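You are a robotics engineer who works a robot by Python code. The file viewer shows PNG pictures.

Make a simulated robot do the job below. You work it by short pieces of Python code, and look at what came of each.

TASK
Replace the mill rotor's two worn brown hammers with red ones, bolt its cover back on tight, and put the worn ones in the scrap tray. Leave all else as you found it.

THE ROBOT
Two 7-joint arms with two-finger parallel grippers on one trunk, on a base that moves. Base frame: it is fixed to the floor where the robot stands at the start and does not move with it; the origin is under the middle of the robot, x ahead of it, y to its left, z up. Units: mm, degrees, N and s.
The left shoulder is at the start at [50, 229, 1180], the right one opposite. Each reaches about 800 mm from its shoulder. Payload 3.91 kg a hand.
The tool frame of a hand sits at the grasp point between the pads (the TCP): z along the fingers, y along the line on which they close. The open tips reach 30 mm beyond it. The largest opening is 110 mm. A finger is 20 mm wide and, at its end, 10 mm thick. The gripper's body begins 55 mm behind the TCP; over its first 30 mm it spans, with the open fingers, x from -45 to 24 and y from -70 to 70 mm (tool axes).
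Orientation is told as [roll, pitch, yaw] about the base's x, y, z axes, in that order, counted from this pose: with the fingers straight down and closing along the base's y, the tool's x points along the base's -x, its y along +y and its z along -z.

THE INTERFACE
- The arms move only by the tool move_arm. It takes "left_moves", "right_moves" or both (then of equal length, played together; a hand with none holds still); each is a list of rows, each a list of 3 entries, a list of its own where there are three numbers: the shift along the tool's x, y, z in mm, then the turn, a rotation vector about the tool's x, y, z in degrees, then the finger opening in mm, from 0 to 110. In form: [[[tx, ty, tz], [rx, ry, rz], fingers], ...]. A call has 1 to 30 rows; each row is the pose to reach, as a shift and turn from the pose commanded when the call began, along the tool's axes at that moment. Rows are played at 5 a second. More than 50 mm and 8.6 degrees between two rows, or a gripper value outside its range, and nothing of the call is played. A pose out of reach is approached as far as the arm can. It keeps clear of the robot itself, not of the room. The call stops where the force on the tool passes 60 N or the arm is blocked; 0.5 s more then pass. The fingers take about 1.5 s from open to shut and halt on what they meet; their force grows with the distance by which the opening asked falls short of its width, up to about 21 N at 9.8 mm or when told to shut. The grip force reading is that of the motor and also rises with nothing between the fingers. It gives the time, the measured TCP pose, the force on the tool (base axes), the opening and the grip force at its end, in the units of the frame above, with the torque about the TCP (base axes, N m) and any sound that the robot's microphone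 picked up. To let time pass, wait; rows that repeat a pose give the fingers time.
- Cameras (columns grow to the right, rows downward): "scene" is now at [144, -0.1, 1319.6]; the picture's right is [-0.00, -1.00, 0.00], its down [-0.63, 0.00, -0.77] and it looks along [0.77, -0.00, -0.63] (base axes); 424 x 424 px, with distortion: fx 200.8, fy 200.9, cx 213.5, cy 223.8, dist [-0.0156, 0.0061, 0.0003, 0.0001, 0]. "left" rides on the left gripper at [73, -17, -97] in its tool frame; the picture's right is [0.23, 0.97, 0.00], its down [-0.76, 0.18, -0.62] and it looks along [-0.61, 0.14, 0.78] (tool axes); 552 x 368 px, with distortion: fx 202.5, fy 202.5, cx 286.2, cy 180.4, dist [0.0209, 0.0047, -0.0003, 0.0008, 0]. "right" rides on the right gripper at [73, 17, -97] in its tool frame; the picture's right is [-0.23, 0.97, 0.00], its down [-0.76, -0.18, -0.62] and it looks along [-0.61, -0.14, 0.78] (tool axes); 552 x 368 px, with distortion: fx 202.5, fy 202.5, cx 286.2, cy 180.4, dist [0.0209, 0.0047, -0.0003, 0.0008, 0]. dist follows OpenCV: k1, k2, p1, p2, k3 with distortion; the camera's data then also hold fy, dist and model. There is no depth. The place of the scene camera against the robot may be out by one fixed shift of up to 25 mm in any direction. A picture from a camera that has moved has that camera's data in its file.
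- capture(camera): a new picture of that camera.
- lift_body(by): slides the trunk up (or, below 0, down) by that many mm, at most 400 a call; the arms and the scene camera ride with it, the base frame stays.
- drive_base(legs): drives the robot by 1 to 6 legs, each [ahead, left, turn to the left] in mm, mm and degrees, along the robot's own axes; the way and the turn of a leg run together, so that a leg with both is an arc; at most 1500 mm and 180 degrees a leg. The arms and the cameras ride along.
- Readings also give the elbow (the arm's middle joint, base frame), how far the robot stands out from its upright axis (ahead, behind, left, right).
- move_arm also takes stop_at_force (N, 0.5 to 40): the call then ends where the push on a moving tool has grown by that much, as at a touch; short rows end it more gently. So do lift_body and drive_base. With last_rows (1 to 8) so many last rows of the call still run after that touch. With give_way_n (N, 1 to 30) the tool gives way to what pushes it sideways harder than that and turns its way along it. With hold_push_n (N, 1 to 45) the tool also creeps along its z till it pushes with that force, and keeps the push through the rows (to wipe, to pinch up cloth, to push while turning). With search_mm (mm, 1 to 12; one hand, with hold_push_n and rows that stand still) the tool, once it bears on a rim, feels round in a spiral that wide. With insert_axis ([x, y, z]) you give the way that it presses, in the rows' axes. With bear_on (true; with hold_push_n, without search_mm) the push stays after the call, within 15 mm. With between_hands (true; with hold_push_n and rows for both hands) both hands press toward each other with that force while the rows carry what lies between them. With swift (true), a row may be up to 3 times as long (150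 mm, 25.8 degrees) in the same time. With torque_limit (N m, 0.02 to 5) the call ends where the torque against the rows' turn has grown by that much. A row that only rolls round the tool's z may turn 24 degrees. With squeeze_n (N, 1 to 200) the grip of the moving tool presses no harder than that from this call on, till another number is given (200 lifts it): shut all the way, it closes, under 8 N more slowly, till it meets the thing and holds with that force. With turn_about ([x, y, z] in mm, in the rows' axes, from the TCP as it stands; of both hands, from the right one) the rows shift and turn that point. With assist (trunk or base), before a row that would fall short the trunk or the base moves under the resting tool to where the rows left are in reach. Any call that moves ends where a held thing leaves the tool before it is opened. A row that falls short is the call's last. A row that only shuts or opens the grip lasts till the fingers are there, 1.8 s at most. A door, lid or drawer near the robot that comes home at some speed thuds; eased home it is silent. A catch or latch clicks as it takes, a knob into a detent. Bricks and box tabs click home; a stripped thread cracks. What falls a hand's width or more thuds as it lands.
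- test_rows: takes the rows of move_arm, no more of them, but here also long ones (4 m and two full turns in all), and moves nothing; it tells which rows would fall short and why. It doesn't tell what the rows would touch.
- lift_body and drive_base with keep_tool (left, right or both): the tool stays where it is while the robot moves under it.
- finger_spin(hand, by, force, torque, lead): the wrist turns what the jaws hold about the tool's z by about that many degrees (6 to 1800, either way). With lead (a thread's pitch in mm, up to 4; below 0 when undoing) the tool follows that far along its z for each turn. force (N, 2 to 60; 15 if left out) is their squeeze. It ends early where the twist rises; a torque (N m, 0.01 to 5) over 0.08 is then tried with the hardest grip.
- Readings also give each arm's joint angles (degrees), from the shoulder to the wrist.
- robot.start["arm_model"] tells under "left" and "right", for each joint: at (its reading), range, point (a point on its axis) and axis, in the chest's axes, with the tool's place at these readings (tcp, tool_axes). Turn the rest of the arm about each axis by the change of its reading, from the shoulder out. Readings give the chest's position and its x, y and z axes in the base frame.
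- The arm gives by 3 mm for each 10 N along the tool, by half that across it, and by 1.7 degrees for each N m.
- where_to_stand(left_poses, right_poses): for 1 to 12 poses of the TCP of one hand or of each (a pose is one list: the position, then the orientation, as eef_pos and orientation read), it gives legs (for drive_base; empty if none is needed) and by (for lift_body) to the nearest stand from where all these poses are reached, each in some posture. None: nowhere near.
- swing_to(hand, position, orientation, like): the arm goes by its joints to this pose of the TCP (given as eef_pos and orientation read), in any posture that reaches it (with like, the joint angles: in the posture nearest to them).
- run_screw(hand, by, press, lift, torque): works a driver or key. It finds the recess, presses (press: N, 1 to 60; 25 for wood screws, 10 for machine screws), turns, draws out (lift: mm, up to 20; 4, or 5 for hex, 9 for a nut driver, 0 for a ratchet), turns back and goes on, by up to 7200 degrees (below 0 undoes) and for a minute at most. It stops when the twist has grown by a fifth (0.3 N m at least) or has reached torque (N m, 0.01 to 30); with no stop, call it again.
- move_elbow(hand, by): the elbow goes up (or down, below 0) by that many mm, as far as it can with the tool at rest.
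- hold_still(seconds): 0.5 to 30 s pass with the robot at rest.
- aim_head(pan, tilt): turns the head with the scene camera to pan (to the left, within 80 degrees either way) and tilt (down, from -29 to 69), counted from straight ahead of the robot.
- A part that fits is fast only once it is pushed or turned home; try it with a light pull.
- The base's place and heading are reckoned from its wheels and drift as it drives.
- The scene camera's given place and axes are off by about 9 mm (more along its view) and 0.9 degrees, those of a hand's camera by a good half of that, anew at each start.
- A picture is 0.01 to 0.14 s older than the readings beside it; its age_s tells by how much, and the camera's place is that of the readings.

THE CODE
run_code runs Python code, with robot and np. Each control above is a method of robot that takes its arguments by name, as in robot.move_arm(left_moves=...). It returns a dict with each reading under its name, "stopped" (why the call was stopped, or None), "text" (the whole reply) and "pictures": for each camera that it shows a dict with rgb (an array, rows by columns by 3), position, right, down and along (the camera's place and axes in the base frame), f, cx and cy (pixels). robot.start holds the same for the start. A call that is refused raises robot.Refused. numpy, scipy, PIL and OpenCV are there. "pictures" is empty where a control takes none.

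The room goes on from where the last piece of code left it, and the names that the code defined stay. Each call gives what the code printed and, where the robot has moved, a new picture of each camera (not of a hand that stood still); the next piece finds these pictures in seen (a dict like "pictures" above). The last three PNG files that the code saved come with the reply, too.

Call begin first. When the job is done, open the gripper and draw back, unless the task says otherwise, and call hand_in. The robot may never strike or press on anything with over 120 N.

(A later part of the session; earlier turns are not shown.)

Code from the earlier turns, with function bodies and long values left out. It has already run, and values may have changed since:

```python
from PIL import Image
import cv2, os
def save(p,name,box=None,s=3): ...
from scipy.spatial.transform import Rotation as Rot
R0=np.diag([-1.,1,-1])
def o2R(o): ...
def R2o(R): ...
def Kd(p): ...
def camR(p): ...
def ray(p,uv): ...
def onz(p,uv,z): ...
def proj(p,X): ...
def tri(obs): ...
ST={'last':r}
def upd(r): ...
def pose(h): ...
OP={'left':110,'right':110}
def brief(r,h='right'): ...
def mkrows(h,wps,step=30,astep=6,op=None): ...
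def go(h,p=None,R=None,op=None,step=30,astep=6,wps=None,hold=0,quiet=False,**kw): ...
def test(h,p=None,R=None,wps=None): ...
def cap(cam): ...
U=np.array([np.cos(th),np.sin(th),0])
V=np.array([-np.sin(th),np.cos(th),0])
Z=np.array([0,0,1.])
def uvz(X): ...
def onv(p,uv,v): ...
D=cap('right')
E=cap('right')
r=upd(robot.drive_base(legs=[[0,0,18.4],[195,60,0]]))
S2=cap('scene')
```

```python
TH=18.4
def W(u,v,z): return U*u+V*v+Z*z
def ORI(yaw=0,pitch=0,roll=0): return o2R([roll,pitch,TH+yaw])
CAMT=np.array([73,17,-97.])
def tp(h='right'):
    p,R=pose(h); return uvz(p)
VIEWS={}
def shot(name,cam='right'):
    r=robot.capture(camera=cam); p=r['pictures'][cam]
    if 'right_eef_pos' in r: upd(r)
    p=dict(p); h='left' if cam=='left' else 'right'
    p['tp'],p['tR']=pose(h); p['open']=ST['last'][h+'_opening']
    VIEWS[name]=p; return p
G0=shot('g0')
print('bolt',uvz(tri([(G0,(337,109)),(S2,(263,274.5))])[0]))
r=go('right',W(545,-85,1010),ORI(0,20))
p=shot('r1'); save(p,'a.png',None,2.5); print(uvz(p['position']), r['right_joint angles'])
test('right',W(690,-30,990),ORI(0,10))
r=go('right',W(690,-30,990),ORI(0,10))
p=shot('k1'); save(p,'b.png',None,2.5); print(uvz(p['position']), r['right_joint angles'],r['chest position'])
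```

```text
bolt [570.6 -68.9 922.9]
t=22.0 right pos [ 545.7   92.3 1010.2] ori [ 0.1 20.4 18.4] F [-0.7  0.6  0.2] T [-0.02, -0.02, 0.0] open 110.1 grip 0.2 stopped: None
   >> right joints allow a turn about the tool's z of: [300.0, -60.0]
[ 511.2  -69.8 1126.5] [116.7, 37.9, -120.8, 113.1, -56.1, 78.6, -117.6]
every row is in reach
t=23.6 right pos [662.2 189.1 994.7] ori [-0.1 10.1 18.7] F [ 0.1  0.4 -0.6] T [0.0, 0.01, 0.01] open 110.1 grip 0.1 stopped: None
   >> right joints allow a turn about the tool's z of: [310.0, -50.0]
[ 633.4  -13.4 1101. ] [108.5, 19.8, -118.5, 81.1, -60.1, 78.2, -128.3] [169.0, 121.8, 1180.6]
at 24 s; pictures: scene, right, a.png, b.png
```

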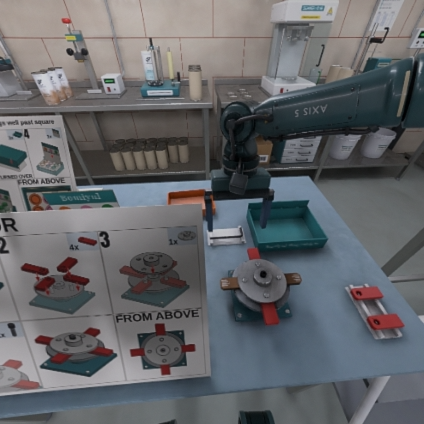

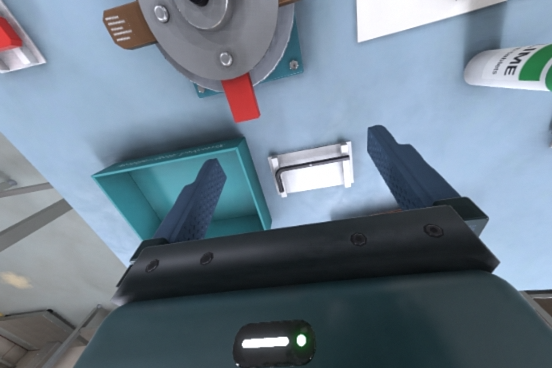

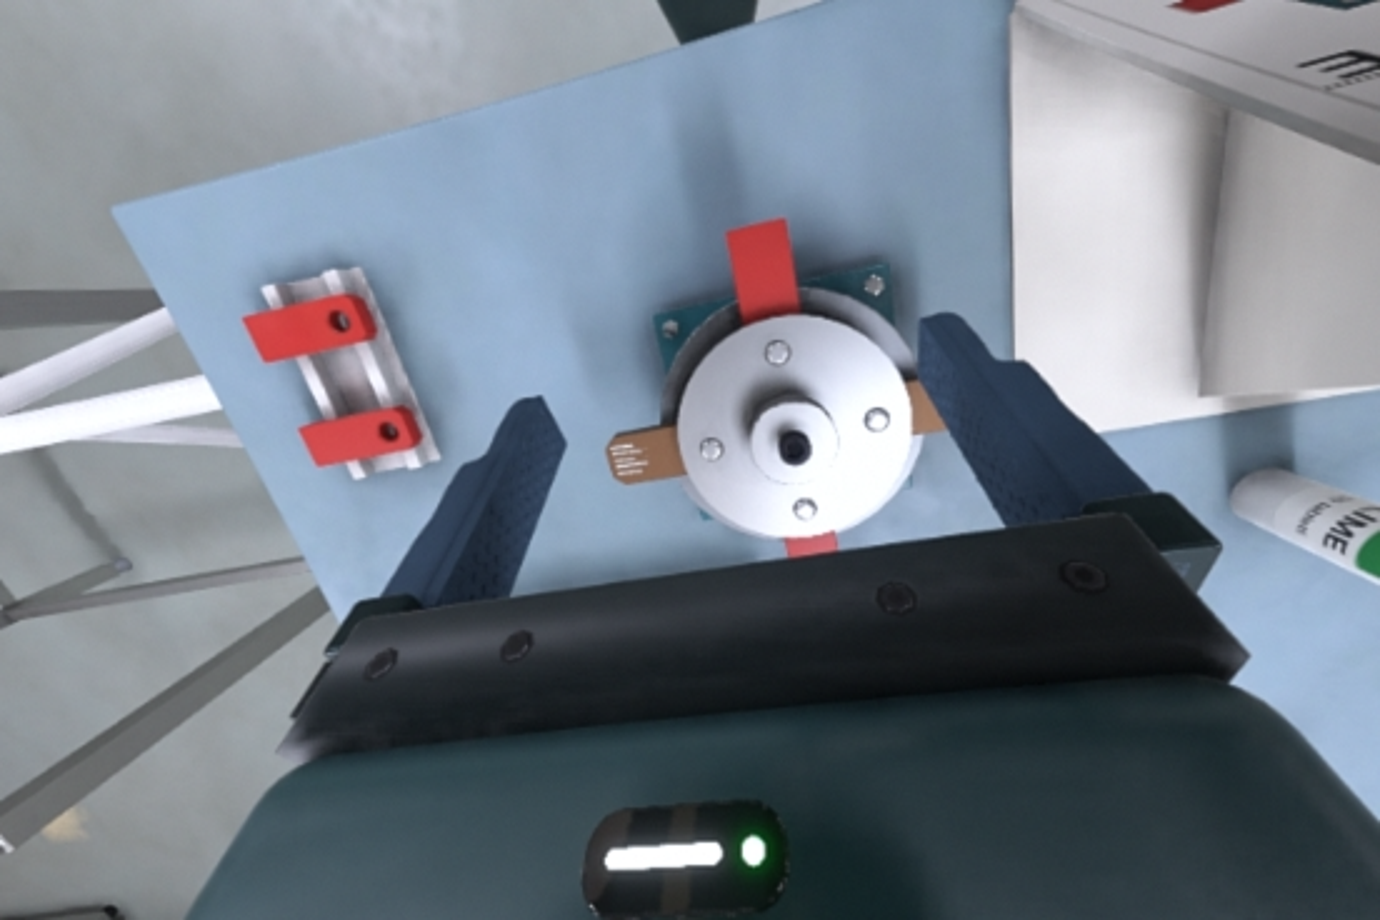

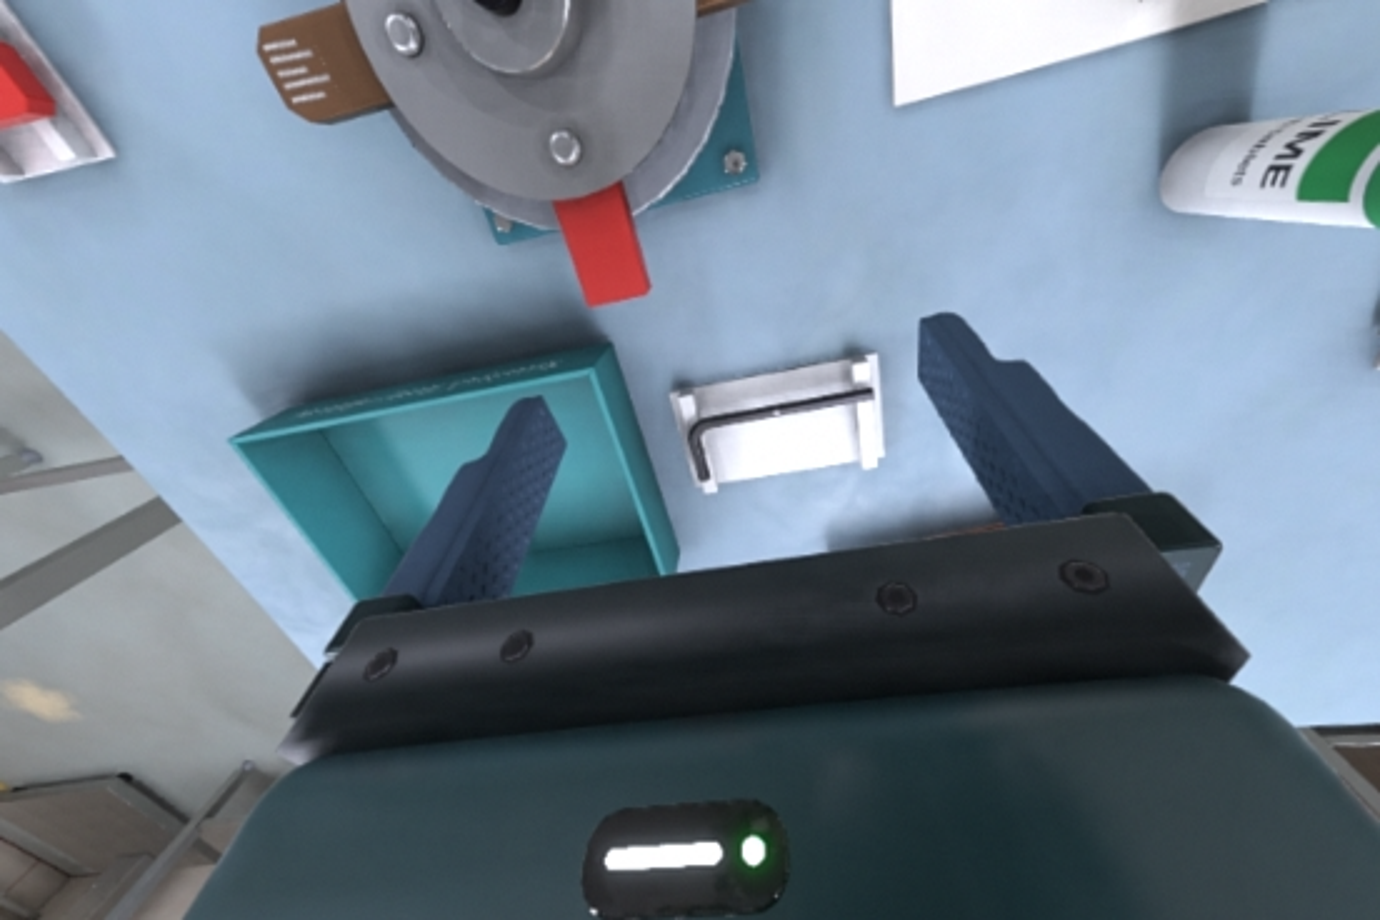

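```python
def tb(r,h='right'):
    p=np.array(r[h+'_eef_pos']);o=np.array(r[h+'_orientation']);F=np.array(r[h+'_force']);T=np.array(r[h+'_wrist_torque'])
    with np.printoptions(precision=2):
        print(f"t={r['t']} {h} uvz",uvz(p).round(1),'ori',(o-[0,0,TH]).round(1),'F',uvz(F).round(1),'T',uvz(T),'open',r[h+'_opening'],'grip',r[h+'_grip_force'],'stopped:',r['stopped'])
    known=('t:','left_','right_','trunk travel','robot x','stands out','chest ','head pan')
    ex=[l for l in r['text'].split('\n') if l.strip() and not l.startswith(known) and 'joints allow' not in l]
    if ex: print('   >>',' | '.join(ex))
brief=tb
def goto(h,p,R,op=None,n=2,tol=0.4,quiet=False,**kw):
    R=o2R(R) if np.ndim(R)==1 else R
    r=go(h,p,R,op=op,hold=1,quiet=True,**kw)
    for i in range(n):
        if r['stopped']: break
        pp,RR=pose(h)
        e=np.linalg.norm(pp-p); a=np.degrees(np.linalg.norm(Rot.from_matrix(RR.T@R).as_rotvec()))
        if e<tol and a<0.3: break
        if e>15: print('far off',e); break
        r=go(h,p,R,hold=1,quiet=True)
    if not quiet: tb(r,h)
    return r
r=upd(robot.hold_still(seconds=1)); tb(r)
RC=W(570,-69,915)
def look(target,R,d=190,uv=(286,150)):
    # tool position so that target is seen at pixel uv at distance d
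    Rc=np.array([[-0.228,0.974,0],[-0.762,-0.178,-0.623],[-0.606,-0.142,0.782]])
    v=Rc.T@np.array([(uv[0]-286.2)/202.5,(uv[1]-180.4)/202.5,1]); v/=np.linalg.norm(v)
    return target-R@(CAMT+v*d)
for i,(yaw,pit,rol,d,uv) in enumerate([(0,0,0,170,(290,110)),(0,35,0,185,(290,140)),(45,10,0,170,(290,120)),(-45,10,0,175,(290,120))]):
    R=ORI(yaw,pit,rol); p=look(RC,R,d,uv); print(uvz(p))
    r=go('right',p,R,hold=3); shot(f'c{i}'); print(r['right_joint angles'],uvz(np.array(r['right_elbow'])))
def sheet(names,fn,s=1.4,cols=2):
    ims=[cv2.resize(np.asarray(VIEWS[n]['rgb']),None,fx=s,fy=s,interpolation=cv2.INTER_CUBIC) for n in names]
    while len(ims)%cols: ims.append(ims[0]*0)
    Image.fromarray(np.vstack([np.hstack(ims[i:i+cols]) for i in range(0,len(ims),cols)])).save(fn)
sheet(['c0','c1','c2','c3'],'a.png')
```

```text
t=24.6 right uvz [687.9 -29.7 994.7] ori [-0.1  9.8  0.2] F [-0.2  0.6  0.5] T [ 0.01  0.01 -0.02] open 110.1 grip 0.1 stopped: None
[587.5 -76.1 978.4]
t=26.0 right uvz [586.3 -75.2 974. ] ori [ 0.2 -0.4 -0.2] F [0.1 0.3 0.8] T [0.   0.   0.01] open 110.1 grip 0.1 stopped: None
[118.1, 35.2, -126.1, 118.4, -77.5, 63.2, -106.4] [ 489.7 -329.2 1294.1]
[600.4 -70.  976.1]
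t=27.9 right uvz [600.9 -70.4 976.1] ori [-0.1 35.3 -0.2] F [-0.2 -0.2 -0.3] T [0.04 0.02 0.01] open 110.1 grip 0.1 stopped: None
[104.8, 26.1, -121.5, 86.5, -46.0, 89.5, -132.0] [ 533.2 -283.8 1245.4]
[588.7 -58.1 972.9]
t=30.4 right uvz [588.6 -58.3 973.2] ori [ 0.   9.9 45.1] F [-0.9 -0.   1.6] T [0.   0.01 0.02] open 110.1 grip 0.0 stopped: None
[110.4, 29.4, -118.1, 109.7, -73.4, 76.6, -152.4] [ 518.9 -299.8 1269.5]
[580.5 -86.8 977.8]
t=34.3 right uvz [580.6 -87.4 977.7] ori [  0.   10.  -44.9] F [0.2 0.3 0.2] T [ 0.01 -0.01  0.03] open 110.1 grip 0.0 stopped: None
[116.6, 41.6, -125.1, 115.8, -68.2, 64.0, -73.0] [ 473.4 -358.4 1279.9]
at 34 s; pictures: scene, right, a.png
```

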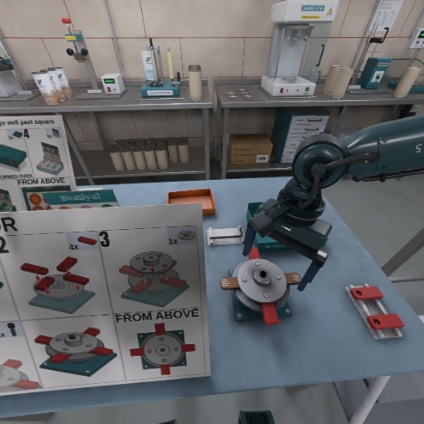

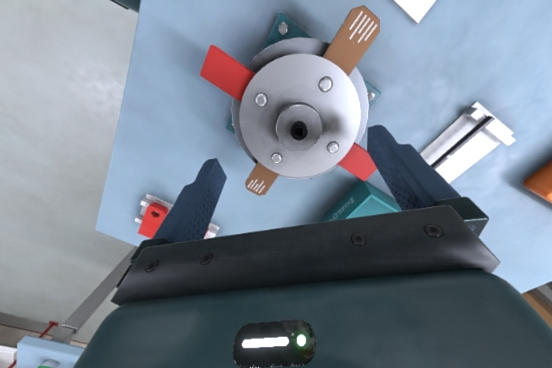

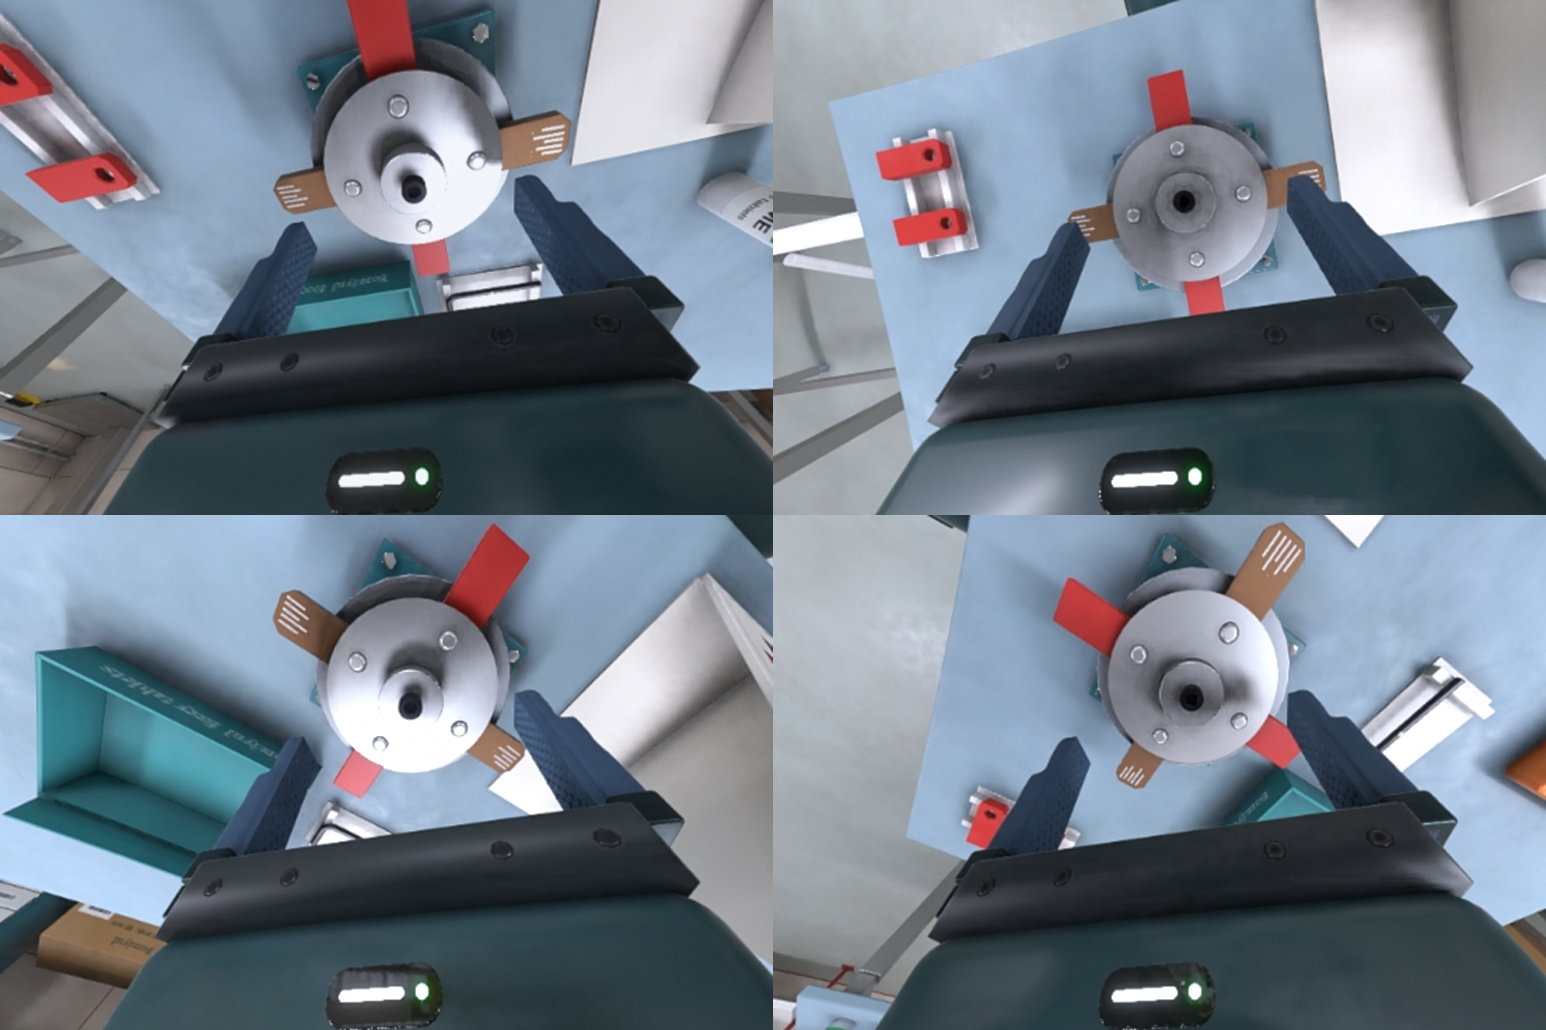

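```python
r=go('right',W(570,-150,1020),ORI(-60,0))
r=go('right',None,ORI(-180,0),astep=8)
for i,(yaw,pit,rol,d,uv) in enumerate([(-180,0,0,170,(290,110)),(-180,25,0,180,(290,130)),(-250,15,0,175,(290,120)),(-250,-15,0,175,(290,140))]):
    R=ORI(yaw,pit,rol); p=look(RC,R,d,uv); print(uvz(p))
    t=robot.test_rows(right_moves=mkrows('right',[(p,R)],100,20))['text']
    if 'every row' not in t: print(t); continue
    r=go('right',p,R,hold=3); shot(f'c{i+4}'); print(r['right_joint angles'],uvz(np.array(r['right_elbow'])),r['chest position'])
sheet([n for n in ['c4','c5','c6','c7'] if n in VIEWS],'a.png')
```

```text
t=35.5 right uvz [ 572.3 -147.9 1021.7] ori [  0.3  -0.1 -60.2] F [ 0.1  0.8 -1.3] T [ 0.01 -0.03  0.01] open 110.1 grip 0.0 stopped: None
t=38.9 right uvz [ 568.6 -149.2 1020.1] ori [   0.    -0.2 -180.1] F [ 0.4 -0.7  0. ] T [ 0.    0.01 -0.01] open 110.1 grip 0.0 stopped: None
[552.5 -61.9 978.4]
t=40.4 right uvz [552.3 -64.1 979.7] ori [   0.    -0.3 -179.9] F [0.9 0.6 0.5] T [-0.01  0.03  0.02] open 110.1 grip 0.0 stopped: None
[117.9, 35.4, -123.1, 124.6, -79.0, 64.8, 80.6] [ 487.1 -330.7 1294. ] [169.0, 121.8, 1181.6]
[542.2 -65.9 975.7]
t=42.1 right uvz [543.1 -64.6 974.4] ori [   0.    25.3 -179.9] F [0.1 0.2 0.3] T [-0.02 -0.03 -0.01] open 110.1 grip 0.1 stopped: None
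[120.2, 32.6, -128.6, 142.1, -117.3, 65.6, 114.6] [ 492.6 -316.6 1305.8] [169.0, 121.8, 1181.9]
[566.2 -43.4 975.9]
t=45.2 right uvz [565.3 -43.4 976.4] ori [  0.2  15.1 110. ] F [-0.7  0.5  0.3] T [-0.02  0.03 -0.02] open 110.1 grip 0.0 stopped: None
[114.0, 22.7, -119.0, 119.2, -83.9, 77.4, 160.4] [ 523.4 -267.3 1290.7] [168.2, 122.0, 1181.0]
[578.8 -87.8 970.1]
t=47.1 right uvz [581.6 -89.4 971.1] ori [ -0.1 -14.8 110.3] F [ 0.1 -1.3 -0.8] T [-0.01  0.01 -0.01] open 110.1 grip 0.2 stopped: None
[106.5, 50.0, -115.0, 117.9, -74.7, 64.2, 131.3] [ 458.3 -388.6 1234. ] [168.2, 121.8, 1181.0]
at 47 s; pictures: scene, right, a.png
```

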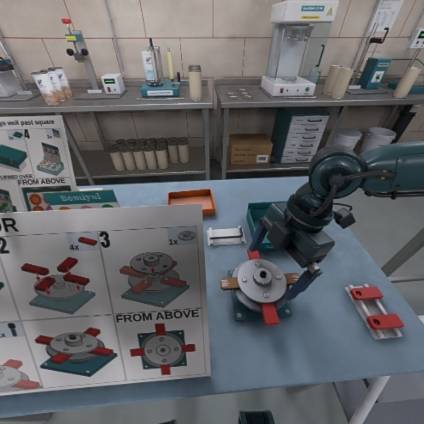

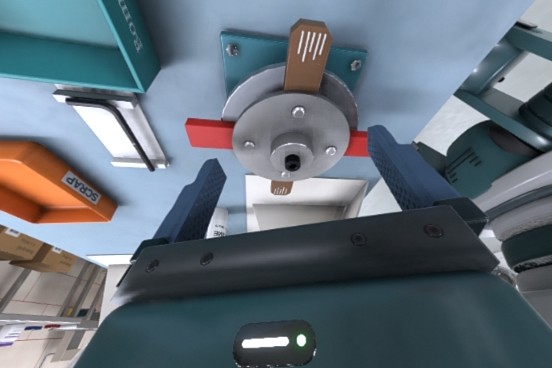

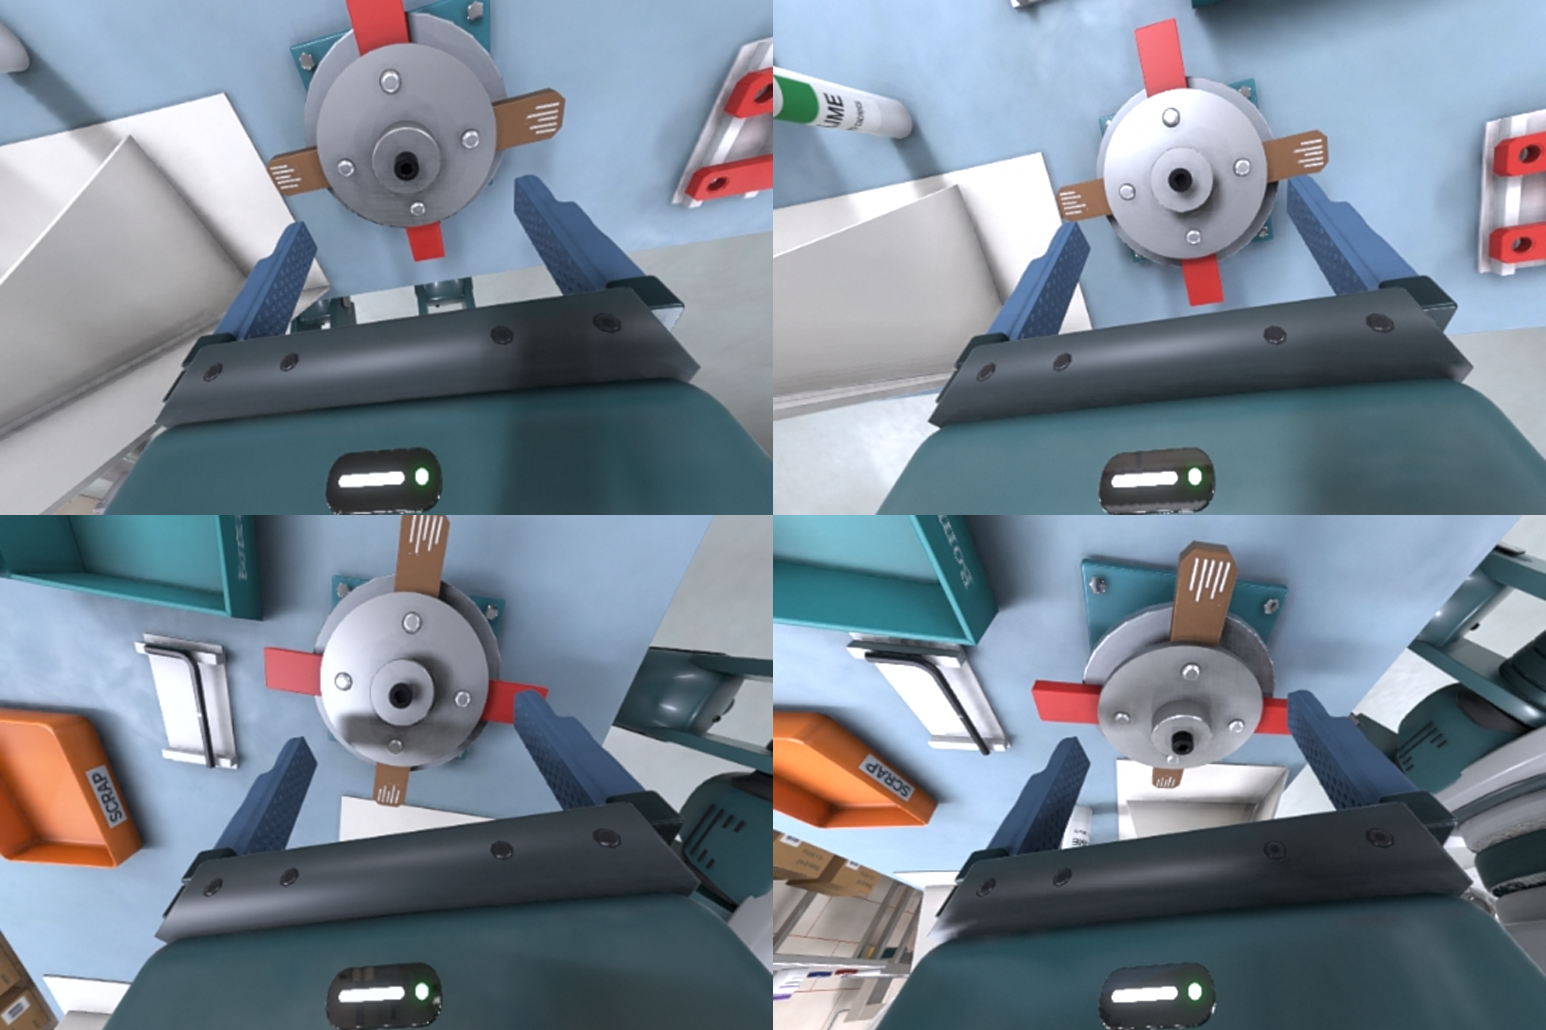

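```python
from scipy.optimize import least_squares
raw={'c0':((0,0,1.4),dict(n=(398,105),l=(477,160),f=(423,226),r=(351,188),b=(413,191),snr=(313,81),snl=(481,33))),
'c1':((773,0,1.4),dict(n=(1177,148),l=(1243,193),f=(1197,259),r=(1133,215),b=(1183,202))),
'c2':((0,515,1.4),dict(n=(448,639),l=(459,729),f=(380,744),r=(357,661),b=(409,707),snr=(390,559),snl=(514,656))),
'c3':((773,515,1.4),dict(n=(1138,654),l=(1229,632),f=(1240,720),r=(1160,736),b=(1191,699),snl=(1170,553))),
'c4':((0,0,1.4),dict(f=(390,81),r=(470,139),n=(418,209),l=(346,168),b=(406,168),sfl=(307,61),sfr=(476,10))),
'c5':((773,0,1.4),dict(f=(1171,117),r=(1242,167),n=(1193,237),l=(1128,191),b=(1180,180))),
'c6':((0,515,1.4),dict(r=(412,622),n=(462,699),l=(396,746),f=(343,681),b=(400,696),sfr=(343,589),snr=(492,612))),
'c7':((773,515,1.4),dict(r=(1191,672),n=(1236,726),l=(1173,760),f=(1122,717),b=(1183,746),sfr=(1098,583),snr=(1272,606))),
'r1':((0,0,2.5),dict(n=(778,352),l=(877,419),f=(805,509),r=(711,449),b=(795,448),snr=(670,327),snl=(875,284))),
'k1':((0,0,2.5),dict(r=(402,32),f=(564,147),sfl=(735,161),sfr=(503,223)))}
OBS=[(v,k,np.array([(x-o[0]+.5)/o[2]-.5,(y-o[1]+.5)/o[2]-.5])) for v,(o,d) in raw.items() for k,(x,y) in d.items()]
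for n in raw:
    p=VIEWS[n]; print(n,p['tR'].T@(p['position']-p['tp']), p['age_s'], end=' | ')
HE=np.zeros(6)
def cor(p,he=None):
    he=HE if he is None else he
    Rc=camR(p); q=dict(p)
    q['position']=np.array(p['position'])+Rc.T@he[:3]
    R2=Rot.from_rotvec(he[3:6],degrees=True).as_matrix()@Rc
    q['right'],q['down'],q['along']=R2
    return q
keys=sorted({k for _,k,_ in OBS})
X0={k:tri([(VIEWS[v],uv) for v,kk,uv in OBS if kk==k])[0] for k in keys}
def res(x):
    X=dict(zip(keys,x[6:].reshape(-1,3))); cs={n:cor(VIEWS[n],x[:6]) for n in raw}
    return np.concatenate([proj(cs[v],X[k])[0]-uv for v,k,uv in OBS]+[x[:3]/10,x[3:6]/1.5])
s=least_squares(res,np.r_[np.zeros(6),np.concatenate([X0[k] for k in keys])],loss='soft_l1')
np.set_printoptions(precision=2,suppress=True)
print('\nHE',s.x[:6],'rms',np.sqrt(np.mean(s.fun[:-6]**2)))
HE=s.x[:6].copy(); XF=dict(zip(keys,s.x[6:].reshape(-1,3)))
for k in keys: print(k,uvz(XF[k]))
e=s.fun[:-6].reshape(-1,2)
for n in raw: print(n,e[[i for i,o in enumerate(OBS) if o[0]==n]].mean(0),e[[i for i,o in enumerate(OBS) if o[0]==n]].std(0))
```

```text
c0 [ 71.7  16.8 -96. ] 0.096 | c1 [ 73.   15.8 -97. ] 0.095 | c2 [ 72.8  16.1 -96.6] 0.094 | c3 [ 71.8  17.4 -97. ] 0.092 | c4 [ 73.1  17.  -98.6] 0.088 | c5 [ 73.4  17.3 -97. ] 0.087 | c6 [ 75.4  16.7 -94.9] 0.086 | c7 [ 72.1  18.1 -95. ] 0.085 | r1 [ 74.   15.  -96.5] 0.081 | k1 [ 72.3  16.3 -95.1] 0.081 | 
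HE [-2.81 -1.87 -8.71  0.72  0.09  0.5 ] rms 0.6413135659416155
b [574.65 -68.89 941.36]
f [610.9  -68.6  921.09]
l [574.36 -32.69 922.37]
n [538.26 -68.73 921.75]
r [ 574.66 -105.04  921.8 ]
sfl [625.47 -17.53 872.02]
sfr [ 626.02 -120.49  870.7 ]
snl [523.59 -17.77 873.53]
snr [ 523.48 -120.03  871.27]
c0 [ 0.31 -0.23] [0.41 0.33]
c1 [-0.09 -0.65] [0.2  0.28]
c2 [-1.   -0.39] [0.55 0.24]
c3 [-0.29  0.27] [0.3  0.26]
c4 [ 0.21 -0.13] [0.21 0.36]
c5 [ 0.62 -0.11] [0.48 0.28]
c6 [0.37 1.07] [0.37 0.23]
c7 [-1.13  0.07] [0.48 0.41]
r1 [0.59 0.14] [0.09 0.34]
k1 [ 0.22 -0.09] [0.52 0.44]
at 47 s; pictures: none, as the robot has not moved
```

```python
M=np.mean([camR(VIEWS[n])@VIEWS[n]['tR'] for n in raw],0); u_,_,v_=np.linalg.svd(M); RCT=u_@v_
print(RCT.round(4).tolist())
for n in raw: print(n,Rot.from_matrix(camR(VIEWS[n])@VIEWS[n]['tR']@RCT.T).as_rotvec(degrees=True),end=' ')
def frompose(p,tp_,tR,w=1.0):
    q=dict(p); q['position']=(1-w)*np.array(p['position'])+w*(tp_+tR@CAMT)
    Rc=RCT@tR.T; d=Rot.from_matrix(Rc@camR(p).T).as_rotvec()*w
    q['right'],q['down'],q['along']=Rot.from_rotvec(d).as_matrix()@camR(p); return q
for w in (0,.25,.5,.75,1):
    VV={n:frompose(VIEWS[n],VIEWS[n]['tp'],VIEWS[n]['tR'],w) for n in raw}
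    def res(x):
        X=dict(zip(keys,x[6:].reshape(-1,3))); cs={n:cor(VV[n],x[:6]) for n in raw}
        return np.concatenate([proj(cs[v],X[k])[0]-uv for v,k,uv in OBS]+[x[:3]/10,x[3:6]/1.5])
    s2=least_squares(res,s.x,loss='soft_l1')
    print('\n',w,'HE',s2.x[:6],'rms',np.sqrt(np.mean(s2.fun[:-6]**2)),uvz(s2.x[6:9]))
```

```text
[[-0.2271, 0.9739, -0.0003], [-0.7619, -0.1778, -0.6228], [-0.6065, -0.1412, 0.7824]]
c0 [-0.18 -0.04  0.13] c1 [-0.14 -0.07  0.07] c2 [-0.05  0.06 -0.  ] c3 [0.16 0.09 0.12] c4 [-0.06  0.05 -0.06] c5 [-0.02  0.01 -0.03] c6 [0.12 0.01 0.06] c7 [ 0.02 -0.07 -0.09] r1 [ 0.18 -0.   -0.11] k1 [-0.04 -0.03 -0.09] 
 0 HE [-2.81 -1.87 -8.71  0.72  0.09  0.5 ] rms 0.6413135866087247 [574.65 -68.89 941.36]

 0.25 HE [-2.58 -1.9  -7.91  0.64  0.19  0.38] rms 0.5451176551831681 [574.56 -68.71 941.05]

 0.5 HE [-2.4  -2.04 -7.1   0.57  0.27  0.27] rms 0.5235222374658235 [574.48 -68.5  940.62]

 0.75 HE [-2.26 -2.2  -6.28  0.5   0.32  0.16] rms 0.5826868409333841 [574.42 -68.27 940.11]

 1 HE [-2.17 -2.28 -5.46  0.42  0.38  0.03] rms 0.7030624128861817 [574.36 -68.06 939.63]
at 47 s; pictures: none, as the robot has not moved
```

```python
CMD={};NF={}
def meas(h,r=None):
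    r=r or ST['last']; p=np.array(r[h+'_eef_pos'],float);R=o2R(r[h+'_orientation'])
    pic=r.get('pictures',{}).get(h)
    if pic is not None and h=='right':
        R2=camR(pic).T@RCT; u_,_,v_=np.linalg.svd(R2); R2=u_@v_
        Rm=Rot.from_rotvec(Rot.from_matrix(R2@R.T).as_rotvec()/2).as_matrix()@R
        p2=np.array(pic['position'])-Rm@CAMT
        return (p+p2)/2,Rm
    return p,R
def reset(h):
    CMD[h]=meas(h); NF[h]=1
def pose(h): return CMD[h]
reset('right'); reset('left')
LOG=[]
def fuse(h,r,gmin=0.12):
    p,R=meas(h,r); pc,Rc=CMD[h]; NF[h]+=1; g=max(1/NF[h],gmin)
    dp=p-pc; dr=Rot.from_matrix(R@Rc.T).as_rotvec()
    LOG.append((h,uvz(dp),np.degrees(uvz(dr))))
    CMD[h]=(pc+g*dp,Rot.from_rotvec(g*dr).as_matrix()@Rc)
    return dp,dr
def endpose(h,row):
    p0,Rb=CMD[h]; return p0+Rb@np.array(row[0]),Rb@Rot.from_rotvec(row[1],degrees=True).as_matrix()
def go(h,p=None,R=None,op=None,step=30,astep=6,wps=None,hold=1,quiet=False,free=True,**kw):
    rows=mkrows(h,wps or [(p,R)],step,astep,op)
    rows+= [rows[-1]]*hold
    assert len(rows)<=30,len(rows)
    r=upd(robot.move_arm(**{h+'_moves':rows},**kw))
    if op is not None: OP[h]=op
    if r['stopped'] or any(k in kw for k in ('hold_push_n','give_way_n','turn_about')): reset(h)
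    else:
        CMD[h]=endpose(h,rows[-1])
        pm,Rm=meas(h,r); e=np.linalg.norm(pm-CMD[h][0])
        if e>7: print('!! off by',uvz(pm-CMD[h][0])); 
        elif free: fuse(h,r)
    if not quiet or r['stopped']:
        tb(r,h); print('      cmd',uvz(CMD[h][0]),R2o(CMD[h][1])-[0,0,TH],'J',r[h+'_joint angles'])
    return r
def reach(h,p=None,R=None,wps=None):
    t=robot.test_rows(**{h+'_moves':mkrows(h,wps or [(p,R)],100,20)})['text']
    ok='every row is in reach' in t
    if not ok: print(t)
    return ok
def shot(name,cam='right'):
    r=robot.capture(camera=cam); p=dict(r['pictures'][cam])
    h='left' if cam=='left' else 'right'
    p['tp'],p['tR']=CMD[h]; p['open']=ST['last'][h+'_opening']
    VIEWS[name]=p; return p
def cam(n,w=0.7):
    p=VIEWS[n]; return cor(frompose(p,p['tp'],p['tR'],w))
def T3(obs):
    X,e=tri([(cam(n),uv) for n,uv in obs]); print(uvz(X),e); return X
HE=np.array([-2.4,-2.04,-7.1,0.57,0.27,0.27])
def s2p(xy,s,o=(0,0)): return ((xy[0]-o[0]+.5)/s-.5,(xy[1]-o[1]+.5)/s-.5)
KT=T3([('k1',s2p((872,394),2.5)),('c6',s2p((210,766),1.4,(0,515))),('c7',s2p((988,753),1.4,(773,515)))])
KS=T3([('k1',s2p((704,478),2.5)),('c6',s2p((146,651),1.4,(0,515))),('c7',s2p((866,656),1.4,(773,515)))])
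T3([('c6',s2p((263,618),1.4,(0,515))),('c7',s2p((997,612),1.4,(773,515))),('k1',s2p((612,343),2.5))])
T3([('c6',s2p((230,614),1.4,(0,515))),('c7',s2p((977,643),1.4,(773,515))),('k1',s2p((593,367),2.5))])
T3([('c4',s2p((225,93),1.4)),('c5',s2p((1042,152),1.4,(773,0))),('k1',s2p((896,105),2.5)),('c0',s2p((572,164),1.4))])
T3([('c1',s2p((829,101),1.4,(773,0))),('r1',s2p((111,208),2.5)),('c3',s2p((907,836),1.4,(773,515)))])
```

```text
[734.75  28.37 875.64] [0.6, 0.5, 1.0]
[768.01 -62.4  875.31] [1.0, 1.6, 1.1]
[688.34 -93.94 860.27] [1.8, 1.1, 0.8]
[688.72 -94.04 896.58] [0.6, 0.4, 0.4]
[620.7   47.55 861.33] [0.8, 0.4, 0.7, 0.5]
[ 406.44 -393.66  858.77] [0.6, 1.1, 0.7]
at 47 s; pictures: none, as the robot has not moved
```

```python
KC=W(738,-20,875)
r=go('right',W(640,-60,1010),ORI(100,0))
for i,(yaw,pit,rol,d,uv) in enumerate([(90,10,0,165,(290,140)),(180,5,0,150,(290,130)),(180,-15,0,150,(290,150))]):
    R=ORI(yaw,pit,rol); p=look(KC,R,d,uv); print(uvz(p))
    if not reach('right',p,R): continue
    r=go('right',p,R,hold=2); shot(f'k{i+2}')
def crop(n,X,half=50,s=6,gain=1.0,gamma=1.0):
    c=proj(cam(n),X)[0]; x0,y0=int(round(c[0]))-half,int(round(c[1]))-half
    im=Image.fromarray(np.asarray(VIEWS[n]['rgb'])).crop((x0,y0,x0+2*half,y0+2*half)).resize((2*half*s,2*half*s),Image.BICUBIC)
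    a=np.asarray(im).astype(float)/255; a=np.clip(a*gain,0,1)**gamma
    print(n,'origin',(x0,y0),'scale',s)
    return (a*255).astype(np.uint8)
def hs(ims,fn): Image.fromarray(np.hstack(ims)).save(fn)
ns=[n for n in ('k2','k3','k4') if n in VIEWS]
for n,fn in zip(ns,'abc'): hs([crop(n,KC,80,6,1,0.6)],fn+'.png')
print(LOG)
```

```text
t=48.5 right uvz [ 638.4  -59.6 1008.3] ori [ 0.  -0.1 99.8] F [0.4 0.5 0.2] T [0.03 0.   0.  ] open 110.1 grip 0.1 stopped: None
      cmd [ 639.22  -59.78 1009.15] [-0.   -0.05 99.9 ] J [112.8, 32.9, -115.4, 105.2, -74.2, 73.5, 146.4]
[740.72 -12.53 924.14]
t=50.0 right uvz [739.3 -10.5 924.6] ori [ 0.   9.8 90.3] F [-0.4  0.  -0.7] T [ 0.01 -0.01 -0.02] open 110.1 grip 0.0 stopped: None
      cmd [740.24 -11.85 924.3 ] [ 0.    9.93 90.1 ] J [98.5, 8.9, -119.1, 67.8, -76.5, 76.2, 145.2]
[722.85 -14.56 913.26]
t=53.6 right uvz [722.1 -11.7 913.2] ori [   0.     5.  -180.1] F [ 0.2  0.  -0.3] T [-0.03 -0.05  0.  ] open 110.1 grip 0.1 stopped: None
      cmd [722.67 -13.86 913.25] [   0.      5.   -180.03] J [97.4, 19.1, -115.2, 82.3, -84.0, 66.2, 62.1]
[747.08 -17.39 906.64]
t=54.9 right uvz [746.7 -17.3 904.4] ori [  -0.2  -15.2 -180.1] F [ 0.2 -0.2 -0.5] T [-0.01  0.03 -0.05] open 110.1 grip 0.0 stopped: None
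      cmd [747.01 -17.37 906.2 ] [  -0.04  -15.04 -180.02] J [88.9, 7.9, -110.0, 48.4, -67.3, 86.2, 37.9]
k2 origin (213, 61) scale 6
k3 origin (215, 52) scale 6
k4 origin (214, 73) scale 6
[('right', array([-1.56,  0.43, -1.7 ]), array([ 0.1 ,  0.02, -0.2 ])), ('right', array([-1.44,  2.04,  0.46]), array([0.2, 0. , 0.3])), ('right', array([-0.74,  2.83, -0.06]), array([ 0. ,  0. , -0.1])), ('right', array([-0.36,  0.11, -2.24]), array([ 0.19,  0.2 , -0.15]))]
at 55 s; pictures: scene, right, a.png, b.png, c.png
```

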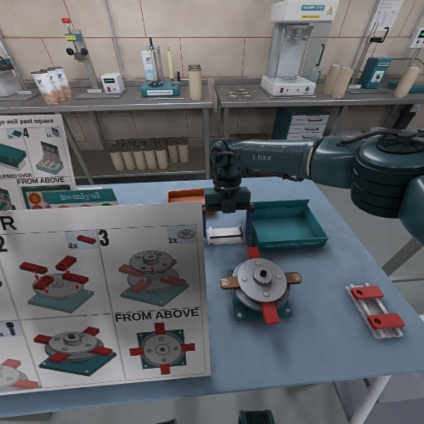

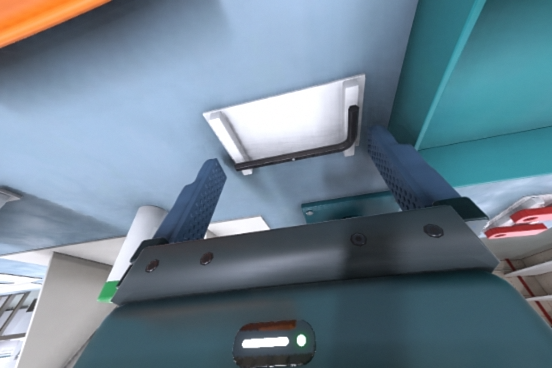

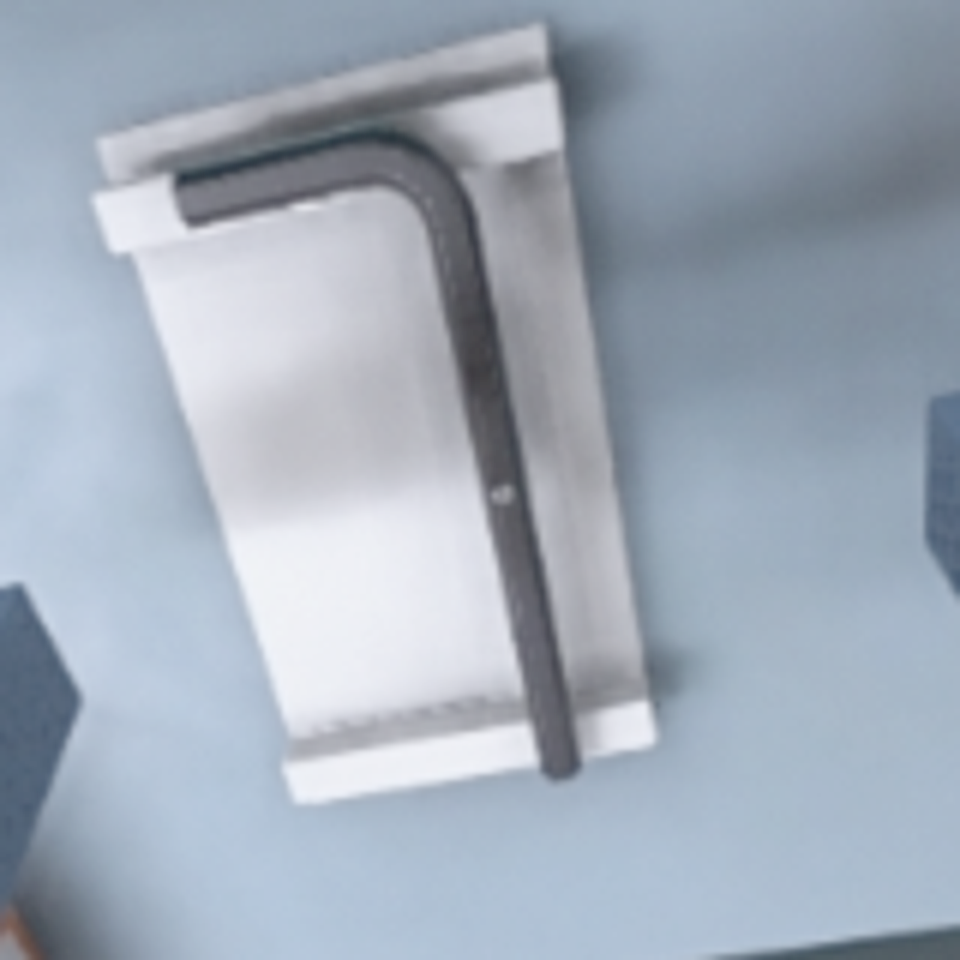

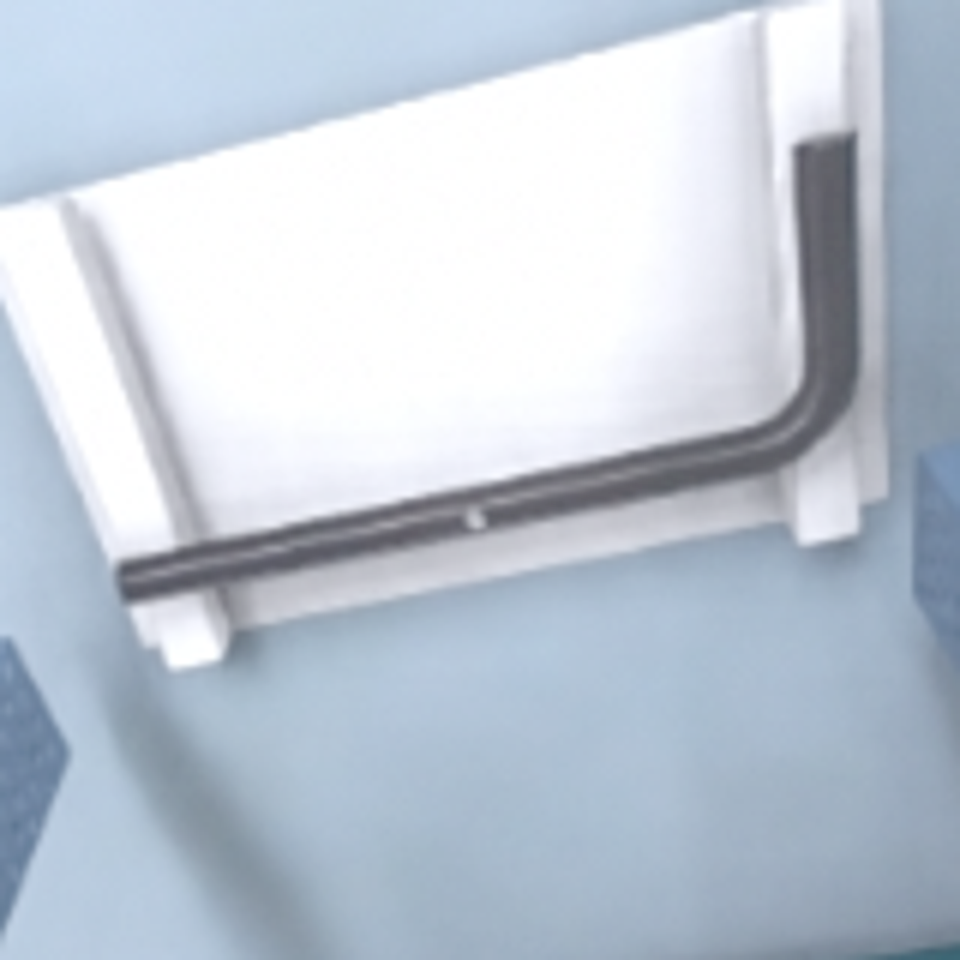

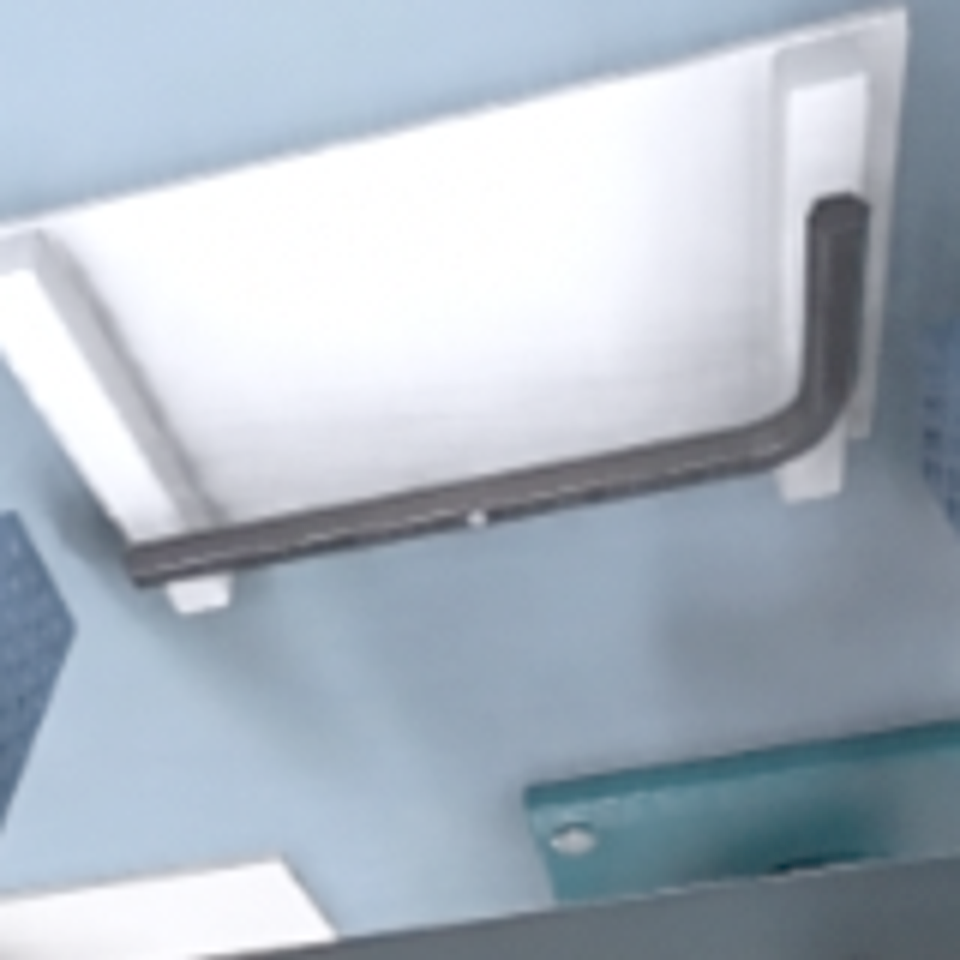

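```python
r=go('right',W(735,-17,1000),None,quiet=True)
r=go('right',W(620,-70,1020),ORI(180,0),quiet=True)
RC=W(574.5,-68.6,925)
for i,(yaw,pit,rol,d,uv) in enumerate([(180,0,0,165,(290,120)),(135,10,0,170,(290,120)),(90,20,0,175,(290,130)),(90,-30,0,170,(290,160))]):
    R=ORI(0,0)
    R=Rot.from_euler('z',TH+yaw,degrees=True).as_matrix()@Rot.from_euler('y',pit,degrees=True).as_matrix()@R0
    p=look(RC,R,d,uv); print(uvz(p))
    if not reach('right',p,R): continue
    r=go('right',p,R,hold=2); shot(f'd{i}')
sheet([n for n in ['d0','d1','d2','d3'] if n in VIEWS],'a.png')
for l in LOG: print(l)
```

```text
[562.07 -62.77 981.07]
t=58.9 right uvz [560.6 -60.  981.3] ori [  -0.1    0.2 -180.1] F [-0.   0.3  0. ] T [0.02 0.02 0.  ] open 110.1 grip 0.0 stopped: None
      cmd [561.89 -62.43 981.1 ] [  -0.01    0.03 -180.01] J [109.6, 38.4, -113.4, 123.0, -82.9, 72.5, 81.1]
[563.55 -49.89 982.95]
t=61.0 right uvz [564.7 -50.3 983.7] ori [ -0.1  10.1 134.9] F [-0.5  0.5  0.2] T [-0.06  0.03  0.05] open 110.1 grip 0.1 stopped: None
      cmd [563.69 -49.94 983.04] [ -0.01  10.01 134.99] J [112.6, 30.7, -115.5, 124.1, -88.4, 75.4, 135.3]
[578.01 -45.88 982.9 ]
t=63.4 right uvz [578.3 -47.  982.5] ori [ 0.2 19.8 89.9] F [-0.7 -0.5  0.2] T [0.02 0.02 0.  ] open 110.1 grip 0.1 stopped: None
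      cmd [578.05 -46.01 982.85] [ 0.02 19.98 89.99] J [121.1, 14.5, -127.6, 111.6, -70.9, 74.6, 171.8]
[ 573.6  -106.53  956.15]
t=65.7 right uvz [ 571.6 -107.2  956.9] ori [ -0.2 -30.1  90.3] F [-0.9 -1.   0.7] T [ 0.01 -0.01  0.  ] open 110.1 grip 0.1 stopped: None
      cmd [ 573.36 -106.61  956.24] [ -0.02 -30.01  90.04] J [110.0, 62.7, -124.9, 122.6, -70.2, 46.7, 136.4]
('right', array([-1.56,  0.43, -1.7 ]), array([ 0.1 ,  0.02, -0.2 ]))
('right', array([-1.44,  2.04,  0.46]), array([0.2, 0. , 0.3]))
('right', array([-0.74,  2.83, -0.06]), array([ 0. ,  0. , -0.1]))
('right', array([-0.36,  0.11, -2.24]), array([ 0.19,  0.2 , -0.15]))
('right', array([-1.53,  3.6 , -0.9 ]), array([-0.04,  0.16, -0.07]))
('right', array([-1.38,  0.59, -1.5 ]), array([ 0.2, -0.2, -0.1]))
('right', array([-1.46,  2.74,  0.23]), array([ 0.1, -0.2, -0.1]))
('right', array([ 1.13, -0.43,  0.75]), array([-0.  , -0.14, -0.08]))
('right', array([ 0.34, -1.08, -0.4 ]), array([ 0.2 ,  0.19, -0.17]))
('right', array([-2.02, -0.67,  0.75]), array([ 0.1 , -0.17,  0.2 ]))
at 66 s; pictures: scene, right, a.png
```

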